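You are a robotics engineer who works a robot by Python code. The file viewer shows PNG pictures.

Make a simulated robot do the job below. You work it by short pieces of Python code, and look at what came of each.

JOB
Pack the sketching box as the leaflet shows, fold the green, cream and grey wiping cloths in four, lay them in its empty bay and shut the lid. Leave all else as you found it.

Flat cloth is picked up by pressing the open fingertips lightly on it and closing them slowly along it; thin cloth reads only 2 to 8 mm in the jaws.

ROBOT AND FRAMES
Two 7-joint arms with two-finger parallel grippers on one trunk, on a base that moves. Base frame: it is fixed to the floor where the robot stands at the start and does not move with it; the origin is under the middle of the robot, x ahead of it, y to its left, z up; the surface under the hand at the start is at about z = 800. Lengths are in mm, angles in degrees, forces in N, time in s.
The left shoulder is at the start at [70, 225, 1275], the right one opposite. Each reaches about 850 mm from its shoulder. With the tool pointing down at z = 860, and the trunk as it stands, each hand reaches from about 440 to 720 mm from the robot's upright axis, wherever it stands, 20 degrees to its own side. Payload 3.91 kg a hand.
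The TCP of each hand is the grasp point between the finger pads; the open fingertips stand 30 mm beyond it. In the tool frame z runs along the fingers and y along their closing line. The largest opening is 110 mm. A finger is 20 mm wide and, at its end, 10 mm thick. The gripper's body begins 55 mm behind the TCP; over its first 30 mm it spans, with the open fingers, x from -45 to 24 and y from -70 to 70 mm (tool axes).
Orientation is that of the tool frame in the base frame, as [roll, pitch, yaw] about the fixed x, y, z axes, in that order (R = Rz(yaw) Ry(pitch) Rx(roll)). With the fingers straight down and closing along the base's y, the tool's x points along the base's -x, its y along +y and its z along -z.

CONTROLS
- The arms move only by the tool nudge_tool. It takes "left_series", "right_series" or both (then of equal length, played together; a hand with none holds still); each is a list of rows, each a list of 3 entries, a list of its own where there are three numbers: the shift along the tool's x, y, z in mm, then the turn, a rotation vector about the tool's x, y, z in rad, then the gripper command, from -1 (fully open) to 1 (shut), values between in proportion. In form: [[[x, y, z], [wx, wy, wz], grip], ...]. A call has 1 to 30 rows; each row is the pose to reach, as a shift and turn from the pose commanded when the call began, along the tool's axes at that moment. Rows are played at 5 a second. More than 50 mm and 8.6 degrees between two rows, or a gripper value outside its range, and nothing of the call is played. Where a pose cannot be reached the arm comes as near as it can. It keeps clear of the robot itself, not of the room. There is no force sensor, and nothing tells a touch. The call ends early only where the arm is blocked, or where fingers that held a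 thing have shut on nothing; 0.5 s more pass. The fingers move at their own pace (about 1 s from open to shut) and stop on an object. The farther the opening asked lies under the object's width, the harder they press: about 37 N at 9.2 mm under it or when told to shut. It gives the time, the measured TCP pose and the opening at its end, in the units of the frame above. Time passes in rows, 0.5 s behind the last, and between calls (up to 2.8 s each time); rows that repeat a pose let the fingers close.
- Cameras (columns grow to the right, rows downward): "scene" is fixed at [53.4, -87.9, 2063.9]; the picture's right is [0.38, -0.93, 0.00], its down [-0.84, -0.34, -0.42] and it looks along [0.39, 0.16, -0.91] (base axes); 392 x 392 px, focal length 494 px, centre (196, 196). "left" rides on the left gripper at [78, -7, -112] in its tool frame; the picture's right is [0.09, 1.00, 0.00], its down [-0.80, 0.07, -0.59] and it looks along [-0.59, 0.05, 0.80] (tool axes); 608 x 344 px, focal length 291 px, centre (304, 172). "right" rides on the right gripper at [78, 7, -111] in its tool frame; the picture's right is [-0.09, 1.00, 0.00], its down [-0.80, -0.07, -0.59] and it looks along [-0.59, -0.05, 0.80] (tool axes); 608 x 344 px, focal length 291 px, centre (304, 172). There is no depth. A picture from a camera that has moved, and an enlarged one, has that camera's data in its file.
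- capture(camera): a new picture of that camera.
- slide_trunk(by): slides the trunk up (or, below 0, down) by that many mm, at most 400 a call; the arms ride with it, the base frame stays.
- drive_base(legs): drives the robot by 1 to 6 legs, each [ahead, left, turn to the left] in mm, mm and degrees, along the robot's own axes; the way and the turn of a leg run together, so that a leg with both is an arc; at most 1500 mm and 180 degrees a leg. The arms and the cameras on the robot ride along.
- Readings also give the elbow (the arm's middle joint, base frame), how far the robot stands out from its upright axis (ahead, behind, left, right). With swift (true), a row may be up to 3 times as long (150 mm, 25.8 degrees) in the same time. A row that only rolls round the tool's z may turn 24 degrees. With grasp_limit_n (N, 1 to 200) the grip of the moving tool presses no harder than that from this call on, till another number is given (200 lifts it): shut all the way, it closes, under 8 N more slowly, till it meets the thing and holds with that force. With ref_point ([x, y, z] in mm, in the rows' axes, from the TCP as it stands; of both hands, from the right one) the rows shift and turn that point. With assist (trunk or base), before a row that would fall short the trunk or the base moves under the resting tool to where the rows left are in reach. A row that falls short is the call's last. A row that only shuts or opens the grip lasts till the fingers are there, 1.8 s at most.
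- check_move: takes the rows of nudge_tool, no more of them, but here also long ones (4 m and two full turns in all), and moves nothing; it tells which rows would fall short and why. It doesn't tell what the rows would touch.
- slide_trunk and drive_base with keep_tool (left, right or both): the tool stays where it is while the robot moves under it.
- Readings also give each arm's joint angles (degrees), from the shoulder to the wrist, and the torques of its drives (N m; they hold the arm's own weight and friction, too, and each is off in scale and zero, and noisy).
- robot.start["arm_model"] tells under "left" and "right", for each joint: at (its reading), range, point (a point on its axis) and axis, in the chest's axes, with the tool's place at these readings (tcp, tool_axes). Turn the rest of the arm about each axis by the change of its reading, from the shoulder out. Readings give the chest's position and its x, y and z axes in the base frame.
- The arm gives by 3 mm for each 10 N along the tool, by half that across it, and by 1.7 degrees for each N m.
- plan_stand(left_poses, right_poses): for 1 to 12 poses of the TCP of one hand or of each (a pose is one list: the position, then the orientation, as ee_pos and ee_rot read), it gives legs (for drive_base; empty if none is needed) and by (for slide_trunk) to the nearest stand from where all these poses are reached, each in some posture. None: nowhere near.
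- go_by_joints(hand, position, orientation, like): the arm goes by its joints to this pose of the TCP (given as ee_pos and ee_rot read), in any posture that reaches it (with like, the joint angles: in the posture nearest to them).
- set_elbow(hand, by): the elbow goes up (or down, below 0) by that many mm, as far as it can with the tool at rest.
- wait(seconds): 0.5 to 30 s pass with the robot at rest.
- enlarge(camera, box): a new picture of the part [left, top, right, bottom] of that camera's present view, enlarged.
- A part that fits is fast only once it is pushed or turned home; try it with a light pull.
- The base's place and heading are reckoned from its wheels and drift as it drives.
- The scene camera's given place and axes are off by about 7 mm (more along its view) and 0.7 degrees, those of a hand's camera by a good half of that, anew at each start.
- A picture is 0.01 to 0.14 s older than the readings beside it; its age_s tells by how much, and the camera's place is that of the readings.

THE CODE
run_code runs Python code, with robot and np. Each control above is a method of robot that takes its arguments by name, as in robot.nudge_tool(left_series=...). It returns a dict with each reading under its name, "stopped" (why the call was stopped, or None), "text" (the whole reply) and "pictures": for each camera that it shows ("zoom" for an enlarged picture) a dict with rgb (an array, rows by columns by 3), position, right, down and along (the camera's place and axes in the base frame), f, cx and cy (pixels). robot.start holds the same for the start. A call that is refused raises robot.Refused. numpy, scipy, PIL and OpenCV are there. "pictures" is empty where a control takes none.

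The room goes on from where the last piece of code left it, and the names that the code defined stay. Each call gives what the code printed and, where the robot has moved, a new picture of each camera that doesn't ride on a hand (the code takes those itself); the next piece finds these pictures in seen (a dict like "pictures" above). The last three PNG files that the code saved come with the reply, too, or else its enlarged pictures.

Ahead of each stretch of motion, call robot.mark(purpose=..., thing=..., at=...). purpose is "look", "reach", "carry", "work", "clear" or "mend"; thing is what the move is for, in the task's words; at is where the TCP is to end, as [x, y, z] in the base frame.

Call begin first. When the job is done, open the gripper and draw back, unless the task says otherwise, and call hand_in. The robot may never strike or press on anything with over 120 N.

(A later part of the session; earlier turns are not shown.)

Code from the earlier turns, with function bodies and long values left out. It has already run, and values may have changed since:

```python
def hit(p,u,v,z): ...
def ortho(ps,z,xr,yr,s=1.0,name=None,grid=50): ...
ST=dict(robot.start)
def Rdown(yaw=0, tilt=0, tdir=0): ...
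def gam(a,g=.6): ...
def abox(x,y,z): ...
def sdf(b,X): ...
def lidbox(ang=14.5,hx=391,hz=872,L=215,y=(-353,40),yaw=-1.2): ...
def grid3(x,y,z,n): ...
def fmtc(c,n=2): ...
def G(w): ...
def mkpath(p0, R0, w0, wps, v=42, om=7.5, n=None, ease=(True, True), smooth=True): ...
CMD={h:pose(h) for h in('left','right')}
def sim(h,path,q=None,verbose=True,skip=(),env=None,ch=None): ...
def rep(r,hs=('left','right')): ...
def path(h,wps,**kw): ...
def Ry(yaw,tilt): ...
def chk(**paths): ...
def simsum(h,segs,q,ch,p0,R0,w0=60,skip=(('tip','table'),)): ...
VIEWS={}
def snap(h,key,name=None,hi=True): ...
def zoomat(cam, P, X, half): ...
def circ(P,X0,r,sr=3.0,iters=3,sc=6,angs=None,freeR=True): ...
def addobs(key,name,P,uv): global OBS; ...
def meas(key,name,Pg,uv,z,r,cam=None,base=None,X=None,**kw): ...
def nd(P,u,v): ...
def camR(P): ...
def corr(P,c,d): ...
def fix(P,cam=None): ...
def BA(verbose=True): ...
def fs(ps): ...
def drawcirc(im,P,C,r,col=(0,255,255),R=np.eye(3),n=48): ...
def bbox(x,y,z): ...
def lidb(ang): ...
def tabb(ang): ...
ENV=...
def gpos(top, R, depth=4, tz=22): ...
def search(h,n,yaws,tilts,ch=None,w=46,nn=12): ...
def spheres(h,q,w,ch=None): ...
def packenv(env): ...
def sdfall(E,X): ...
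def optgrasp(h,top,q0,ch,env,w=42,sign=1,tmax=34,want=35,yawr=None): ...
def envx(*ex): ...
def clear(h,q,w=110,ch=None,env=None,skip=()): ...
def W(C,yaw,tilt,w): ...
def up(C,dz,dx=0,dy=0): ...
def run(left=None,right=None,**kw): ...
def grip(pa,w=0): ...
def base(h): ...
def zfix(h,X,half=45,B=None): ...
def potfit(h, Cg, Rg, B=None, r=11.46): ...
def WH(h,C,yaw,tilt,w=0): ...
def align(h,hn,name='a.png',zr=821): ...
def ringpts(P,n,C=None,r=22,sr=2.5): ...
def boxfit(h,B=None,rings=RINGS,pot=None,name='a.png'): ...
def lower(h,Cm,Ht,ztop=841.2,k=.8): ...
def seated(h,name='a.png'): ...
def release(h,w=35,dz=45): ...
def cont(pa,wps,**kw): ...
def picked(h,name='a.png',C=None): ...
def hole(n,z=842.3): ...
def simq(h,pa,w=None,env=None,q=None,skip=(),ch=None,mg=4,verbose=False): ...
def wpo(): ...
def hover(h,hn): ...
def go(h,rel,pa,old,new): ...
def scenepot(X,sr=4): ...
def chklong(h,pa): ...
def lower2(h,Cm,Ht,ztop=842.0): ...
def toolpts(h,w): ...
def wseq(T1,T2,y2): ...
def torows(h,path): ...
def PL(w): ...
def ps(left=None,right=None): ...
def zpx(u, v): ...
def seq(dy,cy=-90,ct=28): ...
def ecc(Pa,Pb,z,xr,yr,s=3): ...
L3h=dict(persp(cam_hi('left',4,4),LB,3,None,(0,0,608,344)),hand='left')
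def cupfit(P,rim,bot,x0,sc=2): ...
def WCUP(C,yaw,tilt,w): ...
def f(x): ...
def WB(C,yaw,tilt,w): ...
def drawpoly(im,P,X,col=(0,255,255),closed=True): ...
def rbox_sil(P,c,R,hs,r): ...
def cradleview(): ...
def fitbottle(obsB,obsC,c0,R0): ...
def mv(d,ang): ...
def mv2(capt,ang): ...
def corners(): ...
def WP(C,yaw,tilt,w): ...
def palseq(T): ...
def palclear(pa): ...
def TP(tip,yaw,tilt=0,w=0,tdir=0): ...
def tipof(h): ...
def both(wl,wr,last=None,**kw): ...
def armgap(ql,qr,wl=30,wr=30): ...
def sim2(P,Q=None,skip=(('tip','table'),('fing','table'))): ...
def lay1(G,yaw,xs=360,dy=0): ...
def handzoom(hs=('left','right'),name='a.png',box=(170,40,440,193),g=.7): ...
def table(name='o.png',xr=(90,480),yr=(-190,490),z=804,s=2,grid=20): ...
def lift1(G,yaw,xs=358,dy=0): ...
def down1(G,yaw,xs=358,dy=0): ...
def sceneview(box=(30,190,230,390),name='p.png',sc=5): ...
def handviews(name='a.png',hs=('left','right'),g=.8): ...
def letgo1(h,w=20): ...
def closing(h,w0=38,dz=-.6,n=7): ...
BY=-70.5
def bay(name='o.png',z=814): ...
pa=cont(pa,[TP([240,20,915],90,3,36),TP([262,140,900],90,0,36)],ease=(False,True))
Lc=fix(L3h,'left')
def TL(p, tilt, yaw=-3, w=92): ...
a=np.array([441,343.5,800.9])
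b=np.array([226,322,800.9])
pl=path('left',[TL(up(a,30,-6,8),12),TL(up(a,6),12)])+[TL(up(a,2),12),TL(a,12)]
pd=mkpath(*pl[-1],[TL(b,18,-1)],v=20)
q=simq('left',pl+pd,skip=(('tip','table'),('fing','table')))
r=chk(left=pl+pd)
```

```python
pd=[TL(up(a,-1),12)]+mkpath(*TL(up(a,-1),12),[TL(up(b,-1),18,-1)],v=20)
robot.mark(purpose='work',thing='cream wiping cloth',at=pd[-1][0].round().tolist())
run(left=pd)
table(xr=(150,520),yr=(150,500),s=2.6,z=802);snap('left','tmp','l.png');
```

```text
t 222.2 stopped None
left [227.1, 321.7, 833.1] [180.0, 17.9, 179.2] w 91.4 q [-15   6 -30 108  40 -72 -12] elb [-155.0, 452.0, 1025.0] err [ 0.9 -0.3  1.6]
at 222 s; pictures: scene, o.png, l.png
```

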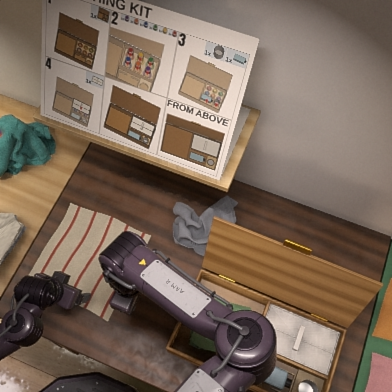

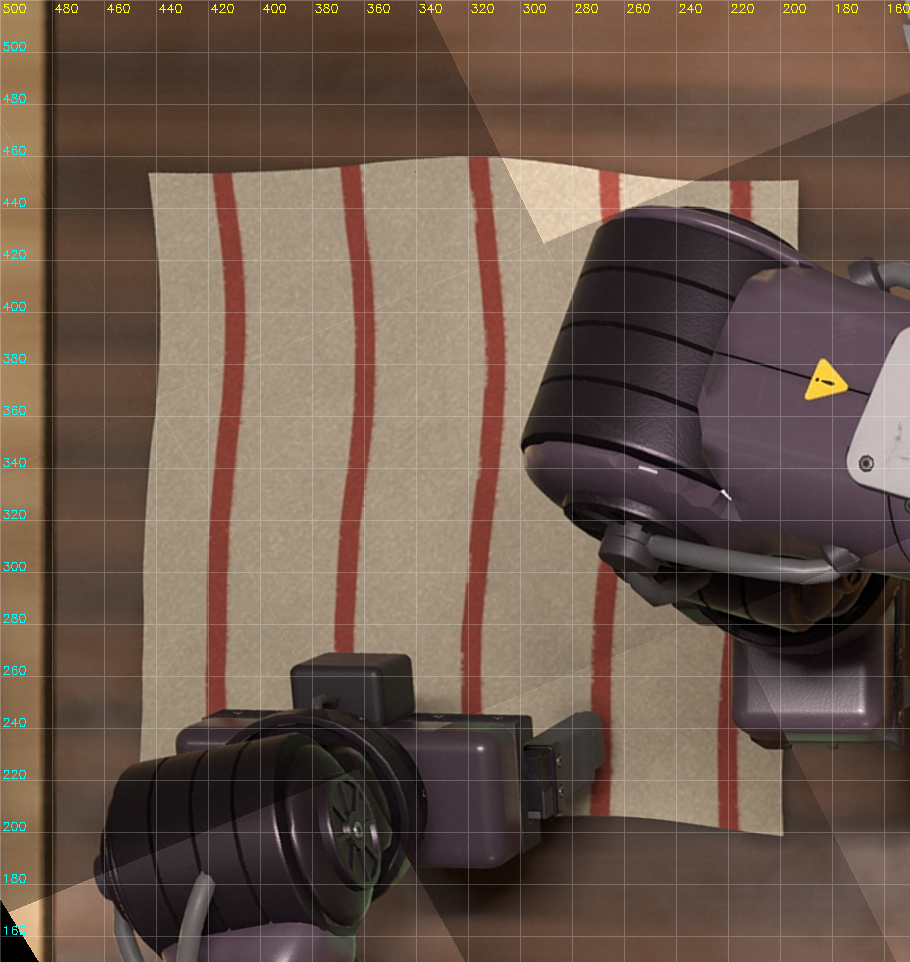

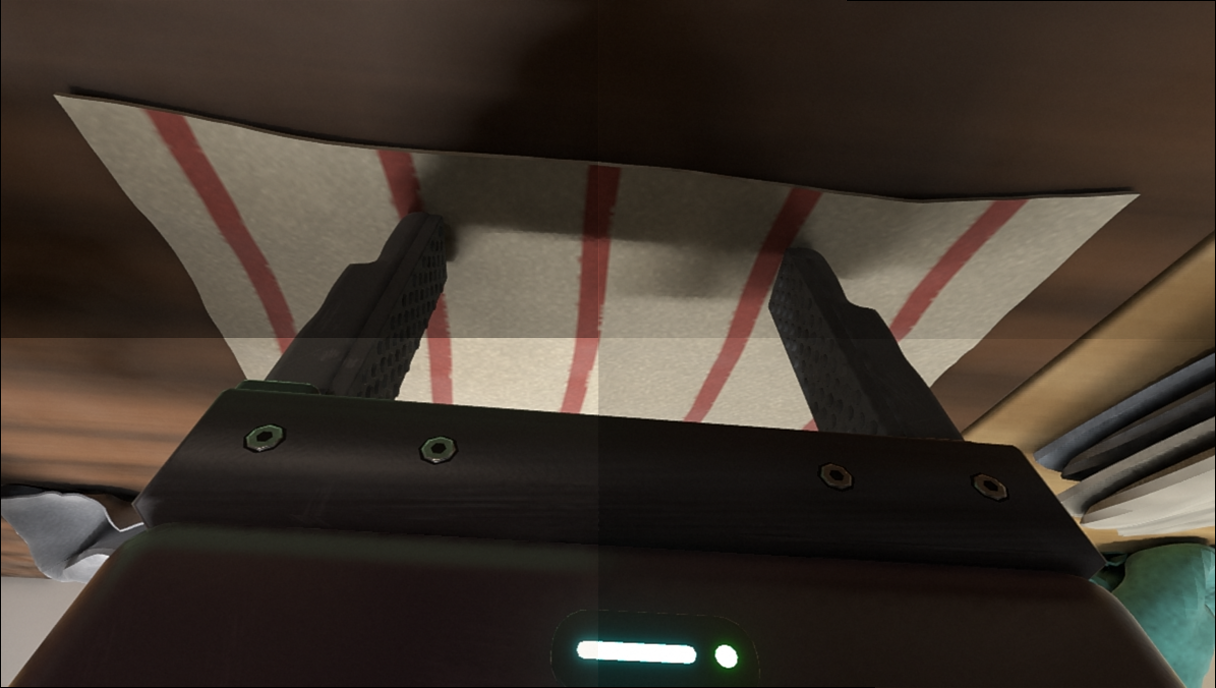

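```python
import inspect
S=table('o.png',xr=(90,700),yr=(-400,520),z=802,s=1.5,grid=50)
P=snap('left','c0l','l.png');P=snap('right','c0r','r.png')
print(ENV.keys() if isinstance(ENV,dict) else ENV)
```

```text
dict_keys(['lid', 'tab', 'table', 'wall', 'shelf', 'leaf', 'bw', 'fw', 'rw', 'lw', 'dv', 'in_cup', 'palette', 'shirts', 'grey'])
at 222 s; pictures: o.png, l.png, r.png
```

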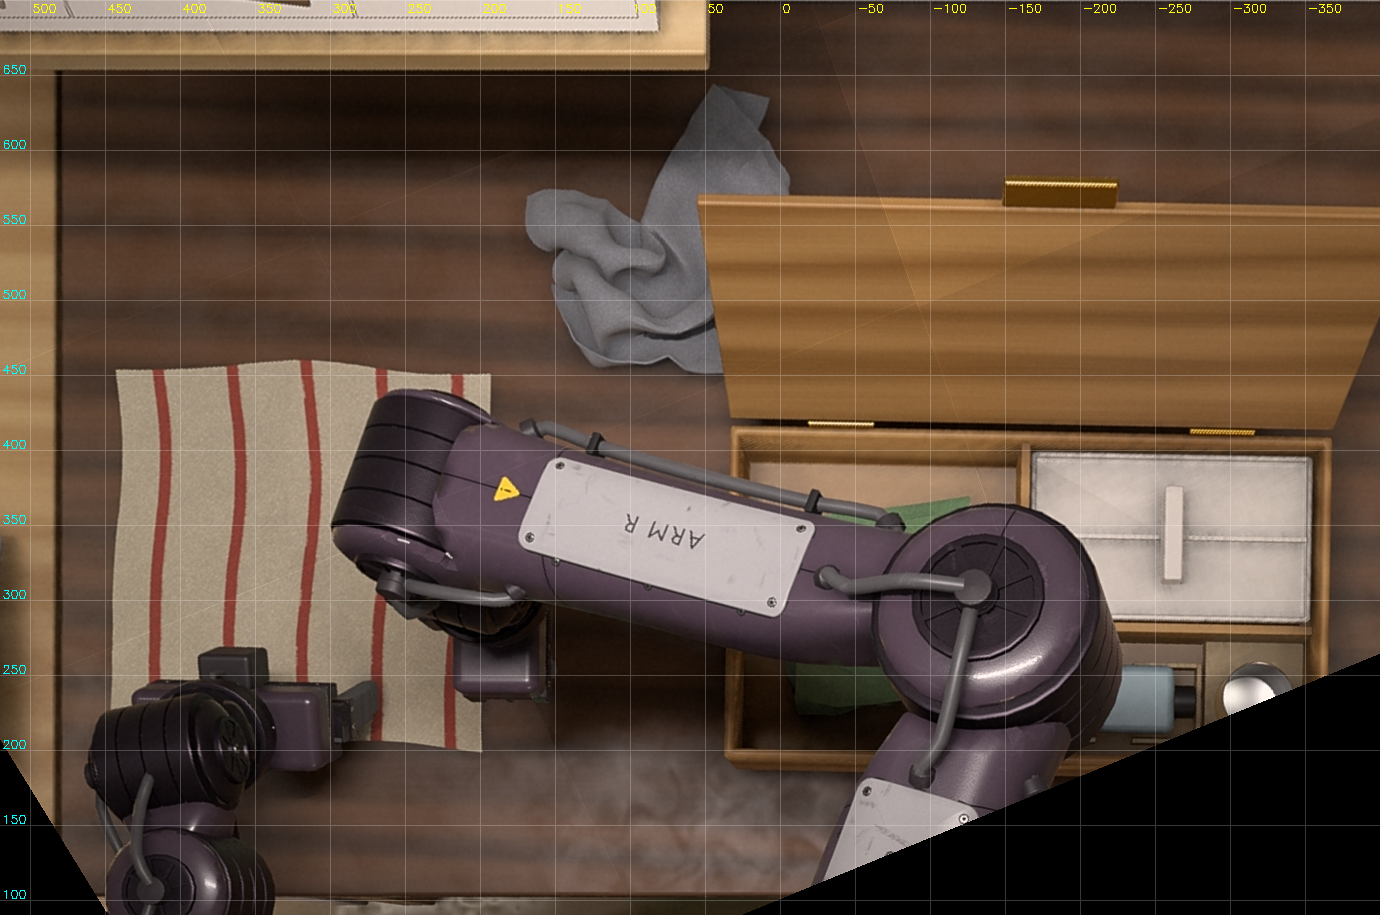

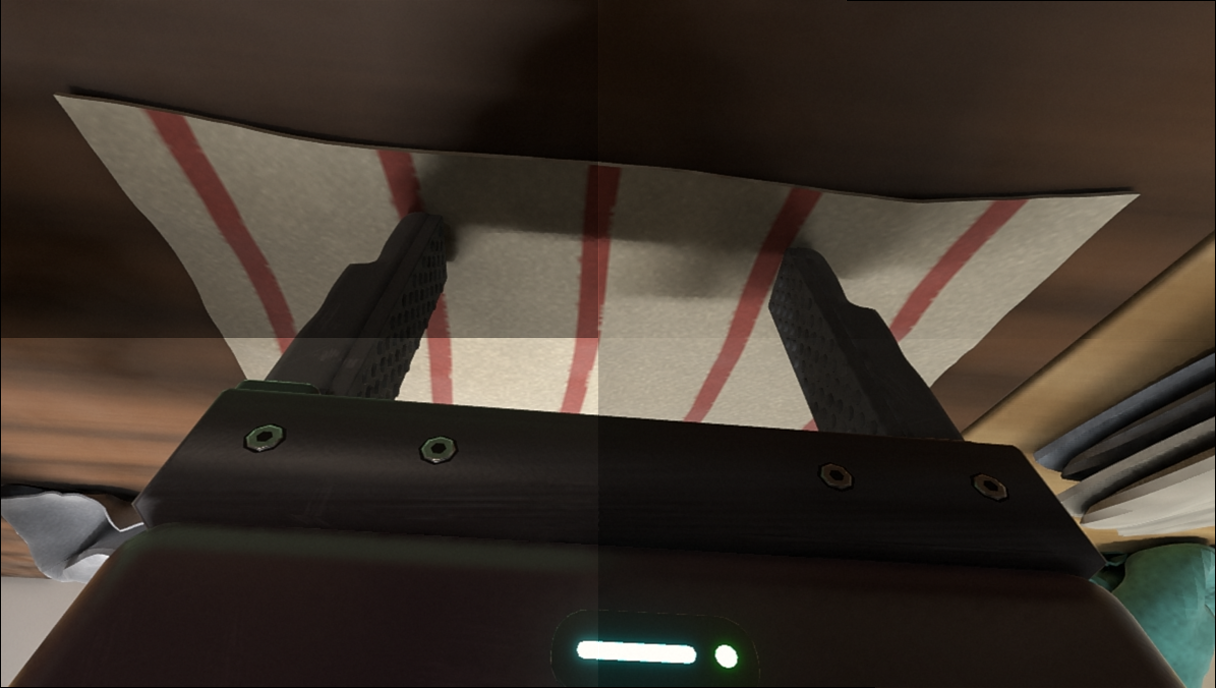

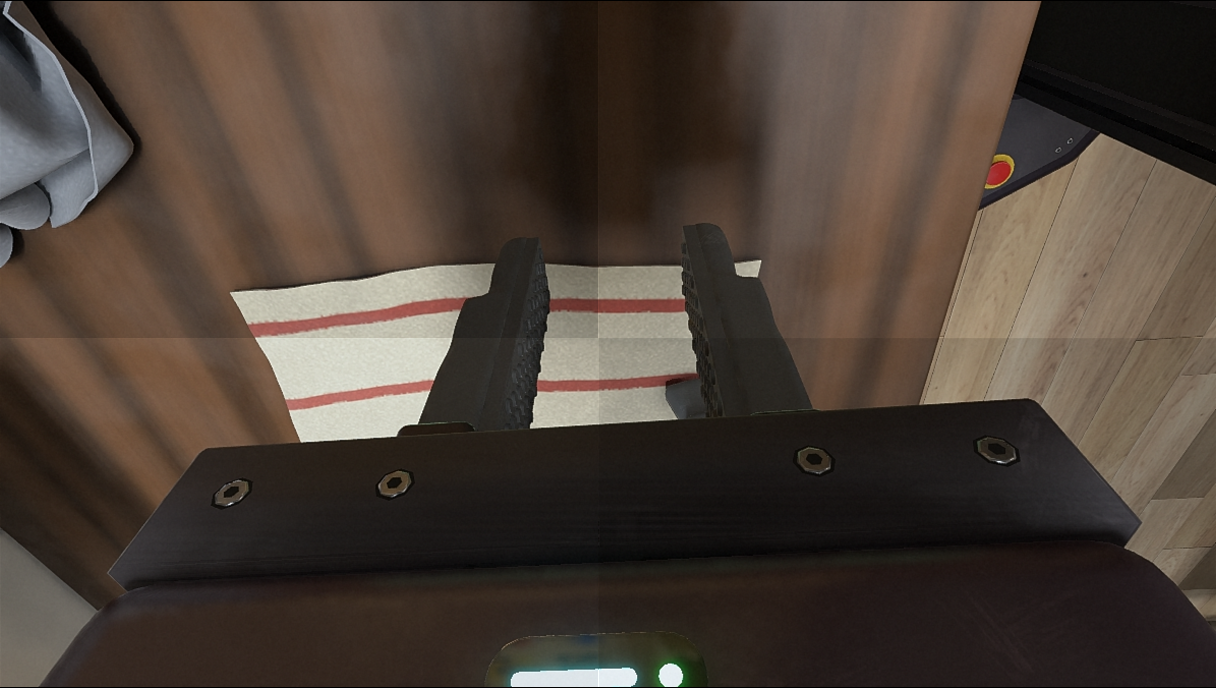

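```python
Sf=fix(S,'scene') if False else S
GL=np.array([330.5,399.,800.3]);GR=np.array([327.5,238.,799.5])
pl,Rl=CMD['left'];print(pl,tipof('left'))
tl=pl+30*Rl[:,2]
wl=[TP(tl+[0,0,14],-1,18,88),TP(tl+[22,18,42],-18,15,70),TP([GL[0]-15,GL[1]-6,850],-72,5,40),TP([GL[0],GL[1],825],-90,0,36),TP([GL[0],GL[1],810],-90,0,36)]
wr=[TP([290,175,885],90,0,36),TP([GR[0],GR[1]-3,840],90,0,36),TP([GR[0],GR[1],810],90,0,36)]
PA=both(wl,wr,v=30,om=7.5)
print(len(PA['left']))
ql=simq('left',PA['left'],verbose=True);qr=simq('right',PA['right'])
sim2(PA,None) if False else None
```

```text
[226.24001877 321.99581046 831.52186543] [236.31979974 321.57125894 804.55216788]
15
0 [226 322 847] q [-13   8 -33 109  43 -75 -11] e0 elb [-144  468 1024] tip-table:15 fing-table:40 body-table:91
1 [234 327 863] q [-11  11 -33 111  41 -80 -15] e0 elb [-130  481 1023] tip-table:29 fing-table:55 body-table:106
2 [246 337 873] q [ -9  11 -30 111  37 -84 -20] e0 elb [-121  481 1022] tip-table:38 fing-table:63 body-table:115
3 [256 345 875] q [ -8   9 -26 110  32 -86 -27] e0 elb [-117  473 1021] tip-table:40 fing-table:65 body-table:117
4 [264 353 876] q [ -8   7 -22 109  27 -87 -33] e0 elb [-113  463 1020] tip-table:41 fing-table:67 fing-shirts:114
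5 [273 361 878] q [ -6   5 -19 108  22 -89 -40] e0 elb [-107  455 1019] tip-table:42 fing-table:68 fing-shirts:110
6 [281 369 878] q [ -5   3 -16 106  18 -91 -46] e0 elb [ -99  448 1018] tip-table:43 fing-table:69 fing-shirts:106
7 [290 376 879] q [ -3   2 -13 105  14 -92 -52] e0 elb [ -90  443 1018] tip-table:45 fing-table:70 fing-shirts:103
8 [298 383 880] q [ -1   2 -11 103  10 -94 -57] e0 elb [ -79  440 1018] tip-table:46 fing-table:72 tip-shirts:101
9 [305 389 880] q [  1   1  -9 101   7 -95 -63] e0 elb [ -69  438 1019] tip-table:46 fing-table:73 tip-shirts:99
10 [313 393 880] q [  3   1  -8  99   4 -96 -68] e0 elb [ -58  437 1020] tip-table:47 fing-table:74 tip-shirts:98
11 [321 396 876] q [  5   0  -6  95   0 -97 -73] e0 elb [ -45  433 1021] tip-table:44 fing-table:71 tip-shirts:99
12 [329 398 864] q [  8  -1  -4  91  -3 -97 -78] e0 elb [ -33  430 1024] tip-table:34 fing-table:61 fing-shirts:99
13 [330 399 851] q [  8  -1  -4  87  -5 -96 -81] e0 elb [ -28  430 1025] tip-table:21 fing-table:48 fing-shirts:100
14 [330 399 840] q [  8  -1  -4  86  -5 -94 -81] e0 elb [ -29  430 1025] tip-table:10 fing-table:37 cam-shirts:93
left 15 rows q [  8  -1  -4  86  -5 -94 -81] elb [ -29.  430. 1025.] err0.0 lim18@11 j6 | tip-table:10@14 fing-table:37@14 body-table:91@0 cam-shirts:93@14 body-shirts:98@14 tip-shirts:98@10 fing-shirts:99@12
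right 15 rows q [  74   -2 -111   56  -65   -3   61] elb [ 194.   18. 1228.] err0.0 lim11@0 j5 | tip-table:10@14 fing-table:37@14 body-grey:91@14 w5-shelf:92@11 body-table:95@14 w5-leaf:107@10 fing-grey:110@13
at 222 s; pictures: none, as the robot has not moved
```

```python
Q=sim2(PA)
for dy in (0,-50,-118):
    print('dy',dy)
    last={'left':TP(GL,-90),'right':TP(GR,90)}
    P1=both(lift1(GL,-90,dy=dy),lift1(GR,90,dy=dy),last=last,v=22)
    Q1=sim2(P1,Q)
    P2=both(down1(GL,-90,dy=dy),down1(GR,90,dy=dy),last={h:P1[h][-1] for h in P1},v=20)
    Q2=sim2(P2,Q1)
    yc=318.5+dy
    pa=mkpath(*P2['right'][-1],[TP([175,GR[1]+dy,850],90,33,20),TP([215,yc-40,885],130,12,50),TP([260,yc,850],175,0,62),TP([260,yc,805],180,0,62)],v=30)
    simq('right',pa,q=Q2['right'])
```

```text
left 15 rows q [  8  -1  -4  86  -5 -94 -81] elb [ -29.  430. 1025.] err0.0 lim18@11 j6 | body-table:91@0 cam-shirts:93@14 body-shirts:98@14 tip-shirts:98@10 fing-shirts:99@12 roll-shirts:111@14 cam-table:114@0
right 15 rows q [  74   -2 -111   56  -65   -3   61] elb [ 194.   18. 1228.] err0.0 lim11@0 j5 | body-grey:91@14 w5-shelf:92@11 body-table:95@14 w5-leaf:107@10 fing-grey:110@13 tip-lw:112@0 tip-grey:113@10
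  gap 25 ('w6', 'w6', 14)
dy 0
left 9 rows q [  8   0  -5 104  -5 -99 -81] elb [ -31.  433. 1024.] err0.0 lim16@8 j6 | cam-shirts:93@0 w6-shelf:94@5 body-table:95@0 body-shelf:98@6 body-shirts:98@0 fing-shirts:100@0 tip-shirts:101@2
right 9 rows q [  86    6 -105   78  -70  -13   72] elb [ 209.  -23. 1293.] err0.0 lim14@8 j5 | w5-shelf:82@5 w6-shelf:91@5 body-grey:91@0 body-table:94@0 w5-leaf:96@5 body-shelf:100@6 tip-grey:107@5
  gap 23 ('w6', 'w6', 8)
left 12 rows q [-33  25 -22 119  18 -49 -72] elb [-225.  557. 1077.] err0.0 lim18@0 j6 | body-table:46@11 cam-shirts:63@11 body-shirts:87@11 roll-table:94@11 roll-shirts:97@11 fing-shirts:100@8 tip-shirts:101@7
right 12 rows q [  69   -1 -122   96  -68  -59  102] elb [ 185.   11. 1201.] err0.0 lim15@0 j5 | body-table:45@11 roll-table:93@11 cam-table:109@11 body-shelf:121@0 w5-shelf:124@0 tip-grey:135@0 w5-leaf:135@0
  gap 22 ('w6', 'w6', 4)
right 17 rows q [  83  -19 -132   62  -51   11   -2] elb [ 184.   99. 1270.] err0.1 lim4@16 j2 | tip-table:5@16 fing-table:32@16 body-table:56@0 roll-table:104@0 cam-table:120@0 body-shirts:128@16 fing-shirts:145@15
dy -50
left 10 rows q [ 10   0 -13 102  -3 -99 -74] elb [ -23.  434. 1026.] err0.0 lim16@9 j6 | w6-shelf:92@6 cam-shirts:93@0 body-table:95@0 body-shirts:98@0 body-shelf:98@7 fing-shirts:100@0 tip-shirts:101@2
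right 10 rows q [  87   15 -106   85  -69  -14   70] elb [ 204.  -70. 1297.] err0.0 lim15@9 j5 | w5-shelf:81@6 tip-grey:90@6 w6-shelf:90@6 body-grey:91@0 body-table:94@0 w5-leaf:95@6 body-shelf:100@7
  gap 23 ('w6', 'w6', 4)
left 12 rows q [-11  39 -53 117  34 -56 -59] elb [-129.  613. 1078.] err0.1 lim18@0 j6 | body-table:46@11 cam-shirts:92@11 roll-table:94@11 cam-table:109@11 body-shelf:121@0 w6-shelf:136@0 body-shirts:137@11
right 12 rows q [  69   10 -123  104  -61  -63   95] elb [ 185.  -47. 1203.] err0.0 lim16@0 j5 | body-table:45@11 roll-table:93@11 cam-fw:99@9 cam-lw:99@9 cam-table:109@11 body-shelf:121@0 tip-grey:122@0
  gap 24 ('w6', 'w6', 2)
right 17 rows q [  81   -7 -125   71  -55    2   -8] elb [ 200.   42. 1264.] err0.0 lim4@1 j5 | tip-table:5@16 fing-table:32@16 body-table:56@0 roll-table:104@0 cam-fw:111@0 cam-lw:111@0 cam-table:120@0
dy -118
left 12 rows q [ 14   0 -24  98   0 -99 -66] elb [  -3.  427. 1031.] err0.0 lim16@11 j6 | w6-shelf:89@8 cam-shirts:94@0 body-table:96@0 body-shirts:98@0 body-shelf:99@9 fing-shirts:100@0 tip-shirts:101@1
right 12 rows q [  88   27 -107   93  -66  -15   66] elb [ 187. -129. 1303.] err0.0 lim17@3 j5 | body-lid:73@9 cam-lid:75@8 w5-shelf:81@8 tip-grey:88@8 w6-shelf:89@8 tip-lid:90@9 fing-lid:91@9
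  gap 23 ('w6', 'w6', 3)
left 12 rows q [ 21  37 -90 111  42 -69 -40] elb [  -3.  603. 1085.] err0.1 lim18@0 j6 | body-table:46@11 roll-table:94@11 cam-table:109@11 body-shelf:121@0 w6-shelf:133@0 w5-table:135@11 body-leaf:140@0
right 12 rows q [  73   25 -130  113  -39  -66   73] elb [ 171. -127. 1224.] err0.0 lim17@11 j3 | body-table:45@11 cam-lw:70@9 cam-fw:70@9 body-lw:73@9 body-fw:73@9 fing-fw:82@11 fing-lw:82@11
  gap 26 ('w6', 'w6', 0)
right 17 rows q [  72   10 -110   79  -64  -13  -21] elb [ 192.  -48. 1223.] err0.0 lim8@7 j5 | tip-table:5@16 fing-table:32@16 body-table:56@0 body-fw:80@0 body-lw:80@0 fing-fw:82@0 fing-lw:82@0
at 222 s; pictures: none, as the robot has not moved
```

```python
wl2=wl[:-1]+[TP([GL[0],GL[1],808],-90,0,36),TP(GL,-90,0,36)]
wr2=wr[:-1]+[TP([GR[0],GR[1],808],90,0,36),TP(GR,90,0,36)]
PA=both(wl2,wr2,v=30,om=7.5)
for h in PA:
    G=GL if h=='left' else GR
    print(h,[round(float((p+30*R[:,2])[2]),1) for p,R,w in PA[h]])
# soft landing
PA={h:PA[h][:-1]+[(PA[h][-1][0]+[0,0,2.5],PA[h][-1][1],36),PA[h][-1]] for h in PA}
r=chk(**PA)
if 'every row' in r['text']:
    robot.mark(purpose='reach',thing='cream wiping cloth',at=[330,399,830])
    run(**PA)
    print(tipof('left'),tipof('right'))
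    snap('left','c1l','l.png');snap('right','c1r','r.png')
```

```text
left [818.4, 834.6, 844.1, 846.1, 847.3, 848.3, 849.0, 849.5, 849.9, 850.0, 849.7, 843.1, 829.9, 812.0, 800.3]
right [898.3, 894.7, 890.6, 885.8, 880.9, 876.1, 871.0, 865.4, 858.9, 850.6, 839.4, 826.8, 814.1, 804.6, 799.5]
Traceback (most recent call last):
  File "code113", line 10, in <module>
    r=chk(**PA)
  File "code11", line 3, in chk
    r=robot.check_move(**{h+'_series':torows(h,p) for h,p in paths.items()});print([l for l in r['text'].split('\n') if not l.startswith('at ')]);return r
                                      ~~~~~~^^^^^
  File "code46", line 5, in torows
    r=relrow(*CMD[h],p,R,G(w));v=np.array(r[1]);n=np.linalg.norm(v)
                         ~^^^
TypeError: 'numpy.ndarray' object is not callable
at 222 s; pictures: none, as the robot has not moved
```

```python
def G(w): return float(np.clip(1-2*w/110,-1,1))
r=chk(**PA)
if 'every row' in r['text']:
    robot.mark(purpose='reach',thing='cream wiping cloth',at=[330,399,830])
    run(**PA)
    print(tipof('left'),tipof('right'))
    snap('left','c1l','l.png');snap('right','c1r','r.png')
```

```text
['every row is in reach']
t 225.6 stopped None
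left [330.6, 399.3, 831.5] [180.0, 0.0, 89.7] w 35.3 q [  8  -1  -3  85  -7 -93 -80] elb [-32.0, 429.0, 1026.0] err [0.1 0.3 1.2]
right [327.2, 238.9, 831.3] [-179.9, 0.2, -90.2] w 36.3 q [  73   -3 -111   56  -64   -4   61] elb [192.0, 18.0, 1225.0] err [-0.3  0.9  1.8]
[330.6 399.3 801.5] [327.25272507 239.00453597 801.30022846]
at 226 s; pictures: scene, l.png, r.png
```

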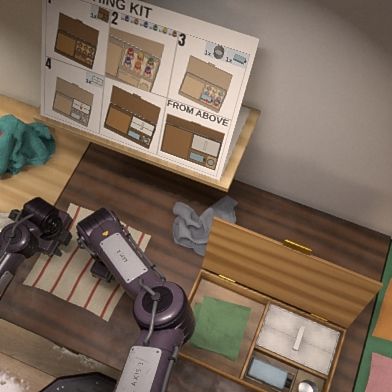

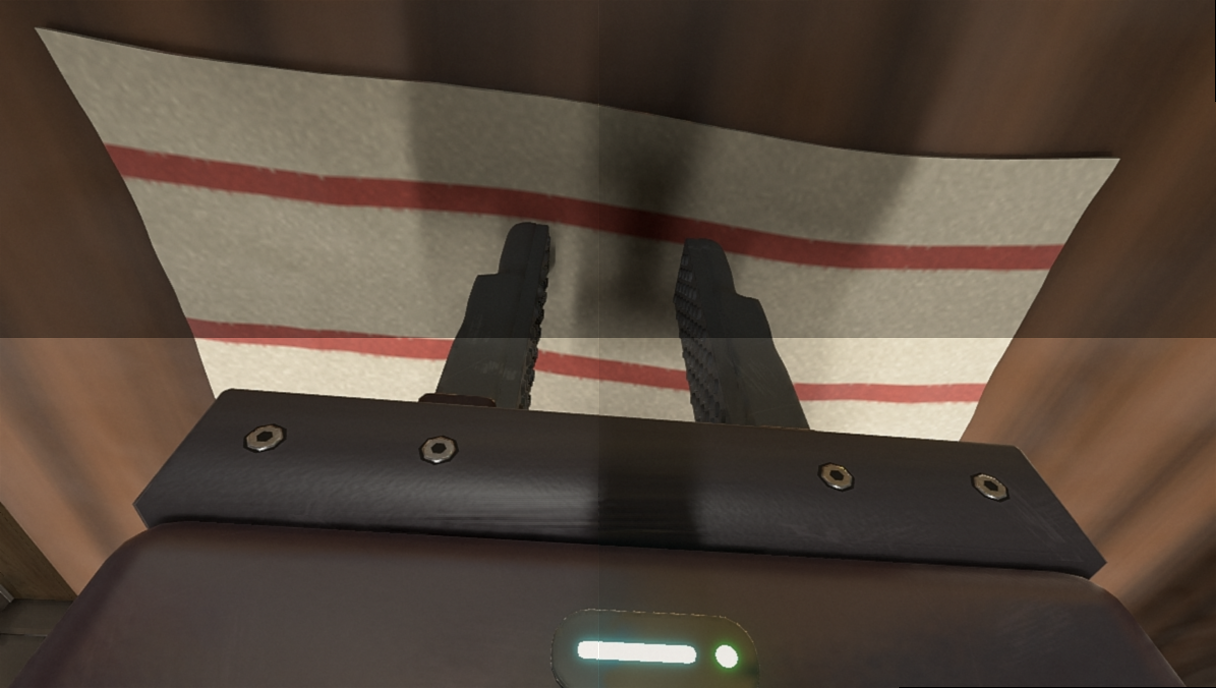

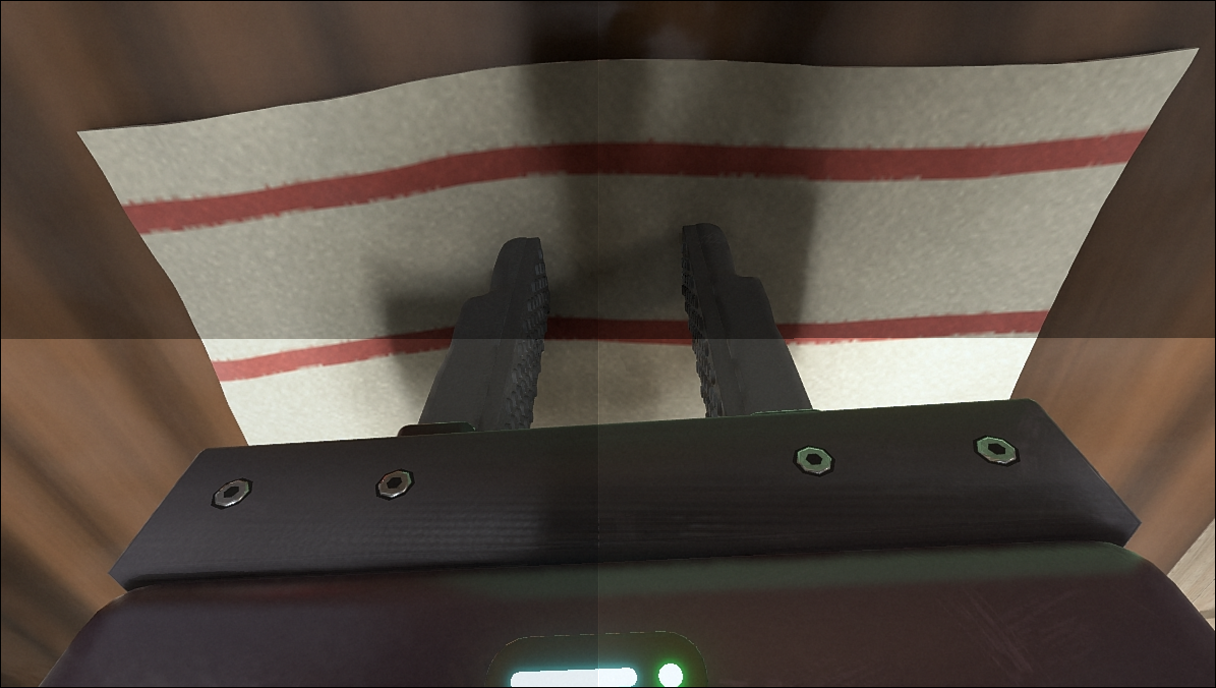

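```python
L_=fix(VIEWS['c1l']);R_=fix(VIEWS['c1r'])
print('left corners',hit(L_,36,28,802).round(1),hit(L_,1119,158,802).round(1),'edges',hit(L_,155,250,802).round(1),hit(L_,1030,310,802).round(1))
print('right corners',hit(R_,78,131,802).round(1),hit(R_,1198,48,802).round(1),'edges',hit(R_,190,310,802).round(1),hit(R_,1075,255,802).round(1))
```

```text
left corners [199.8 445.1 802. ] [451.3 440.7 802. ] edges [205.9 391.9 802. ] [453.  395.9 802. ]
right corners [450.3 191.8 802. ] [198.3 196.7 802. ] edges [450.  242.4 802. ] [205.4 245.9 802. ]
at 226 s; pictures: none, as the robot has not moved
```

```python
robot.mark(purpose='reach',thing='cream wiping cloth',at=[330,399,830])
r=run(left=closing('left',36,n=4),right=closing('right',36,n=4))
print(ST['left_width'],ST['right_width'])
snap('left','c2l','l.png');snap('right','c2r','r.png')
```

```text
t 233.2 stopped None
left [330.7, 399.3, 831.5] [179.8, 0.2, 89.9] w 2.3 q [  8  -1  -3  85  -7 -92 -80] elb [-32.0, 428.0, 1026.0] err [0.2 0.3 1.8]
right [327.5, 239.2, 831.3] [-179.9, 0.2, -89.9] w 2.3 q [  73   -3 -111   56  -64   -4   61] elb [192.0, 18.0, 1224.0] err [0.  1.2 2.4]
2.3 2.3
at 233 s; pictures: scene, l.png, r.png
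```

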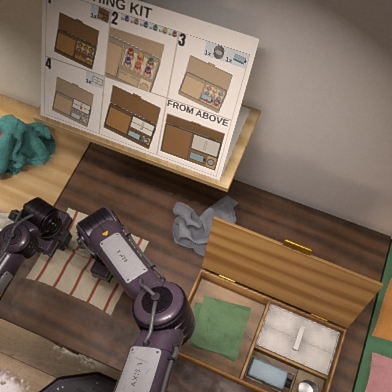

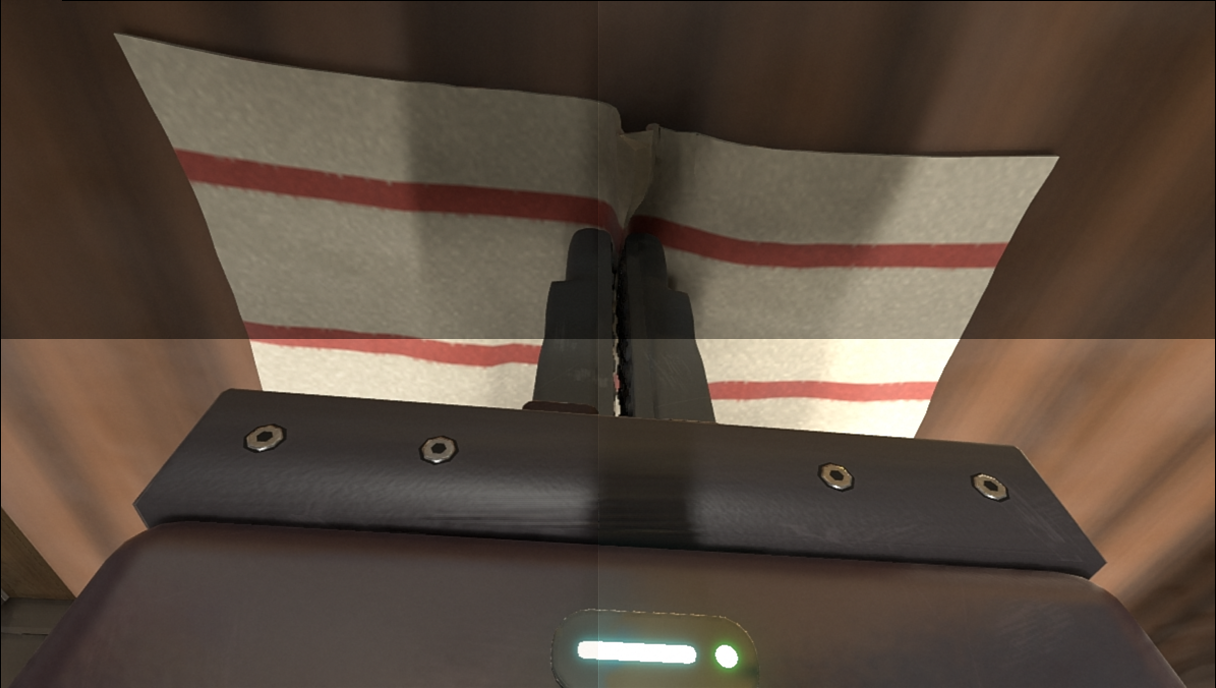

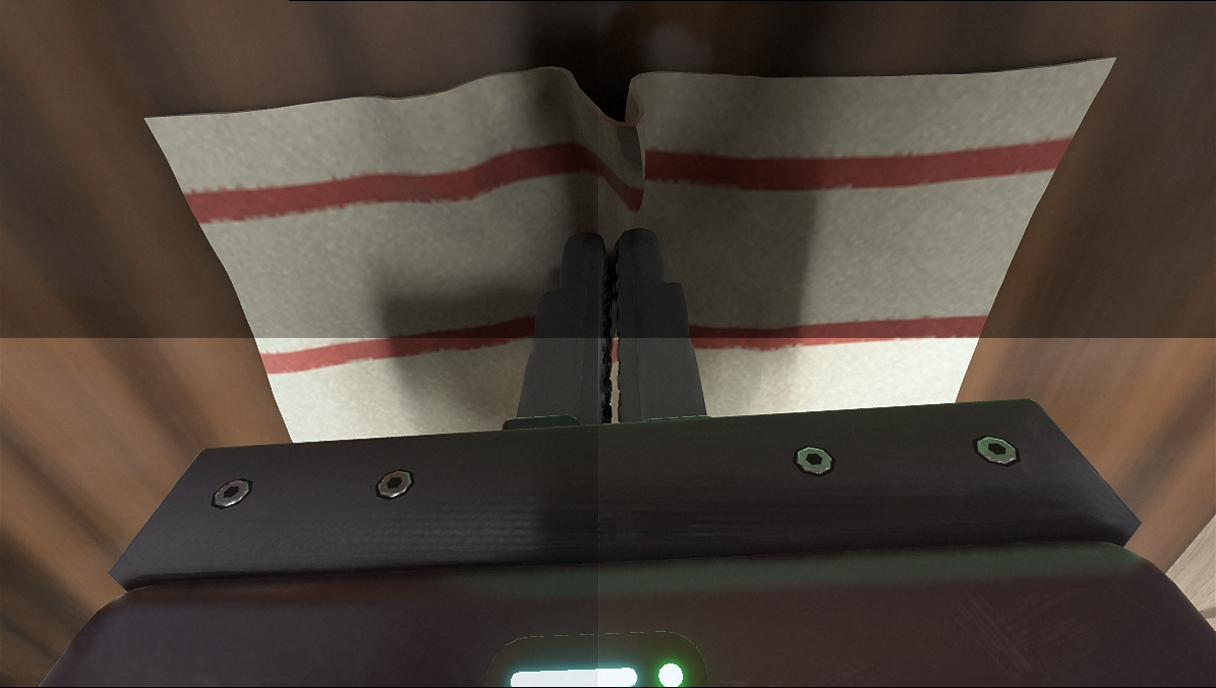

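```python
DY=-50
P1=both(lift1(GL,-90,dy=DY),lift1(GR,90,dy=DY),v=22)
r=chk(**P1)
if 'every row' in r['text']:
    robot.mark(purpose='work',thing='cream wiping cloth',at=[351,349,953])
    run(**P1)
    snap('left','c3l','l.png');snap('right','c3r','r.png')
```

```text
['every row is in reach']
t 235.7 stopped None
left [351.7, 348.4, 952.9] [167.1, -0.2, 90.0] w 2.3 q [  9   0 -12 103  -6 -99 -72] elb [-27.0, 430.0, 1025.0] err [ 0.4 -0.6 -0.6]
right [351.3, 187.9, 952.5] [-166.8, 0.2, -89.8] w 2.3 q [  87   15 -106   87  -69  -15   71] elb [204.0, -74.0, 1297.0] err [ 0.  -0.1 -0.2]
at 238 s; pictures: scene, l.png, r.png
```

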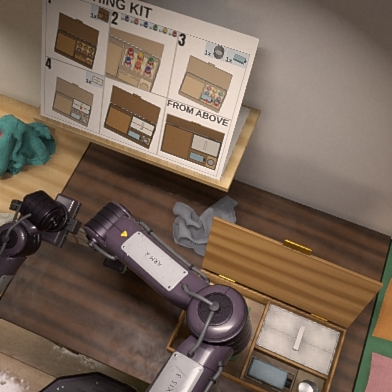

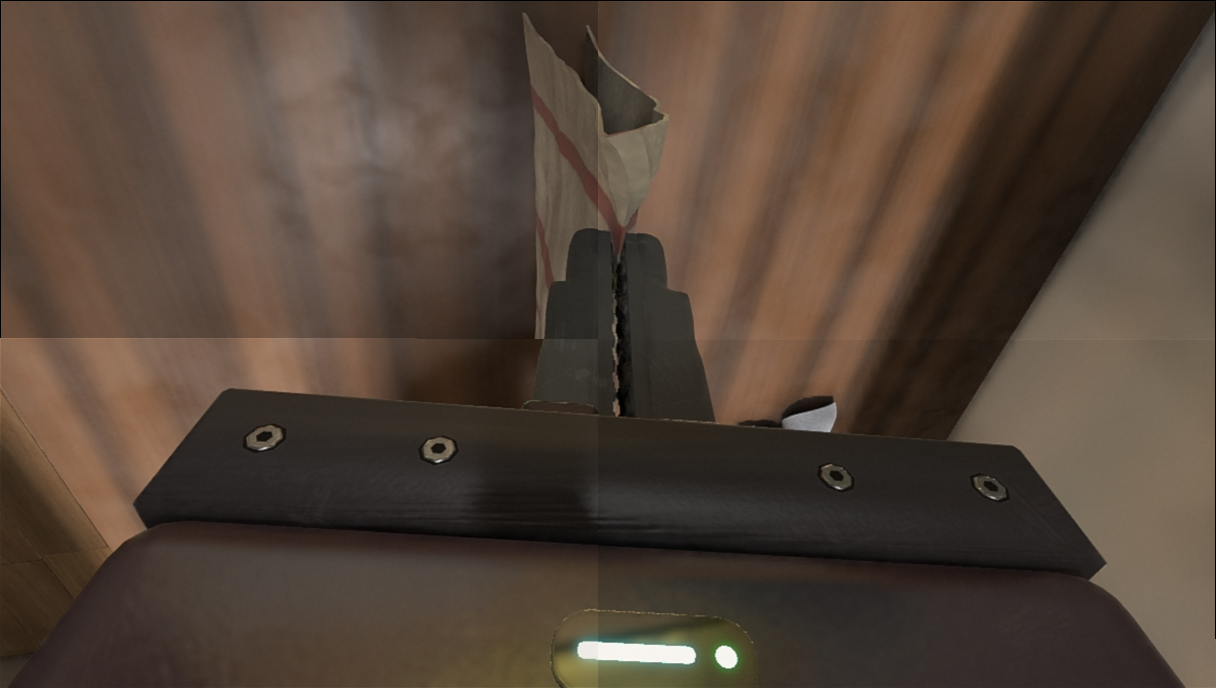

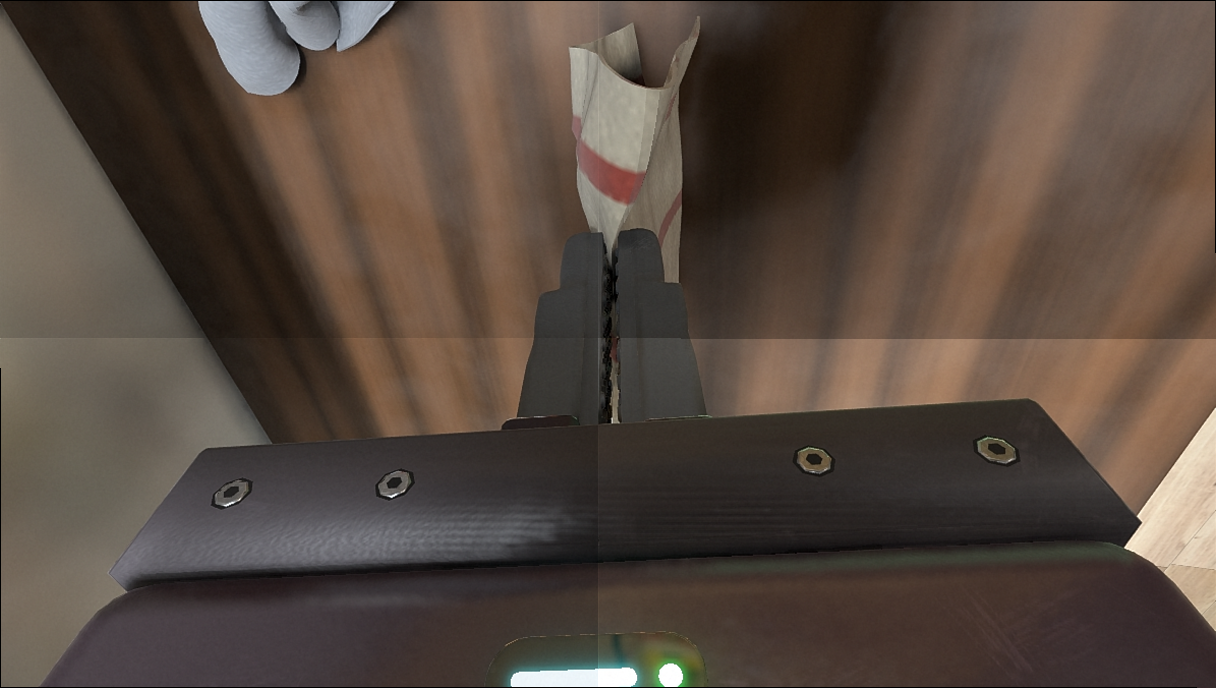

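```python
P2=both(down1(GL,-90,dy=DY),down1(GR,90,dy=DY),v=20)
r=chk(**P2)
if 'every row' in r['text']:
    robot.mark(purpose='work',thing='cream wiping cloth',at=[195,349,841])
    run(**P2)
    snap('left','c4l','l.png');snap('right','c4r','r.png')
    S=table('o.png',xr=(90,480),yr=(-190,490),z=804,s=2,grid=20)
```

```text
['every row is in reach']
t 241.2 stopped None
left [195.2, 348.1, 840.4] [145.1, 0.0, 90.1] w 2.3 q [-14  38 -51 117  35 -55 -62] elb [-138.0, 605.0, 1077.0] err [ 0.4 -0.9 -0.5]
right [194.8, 187.5, 839.9] [-145.3, 0.1, -89.8] w 2.3 q [  69   10 -123  104  -62  -64   95] elb [184.0, -49.0, 1202.0] err [ 0.  -0.5 -0.2]
at 241 s; pictures: scene, l.png, r.png, o.png
```

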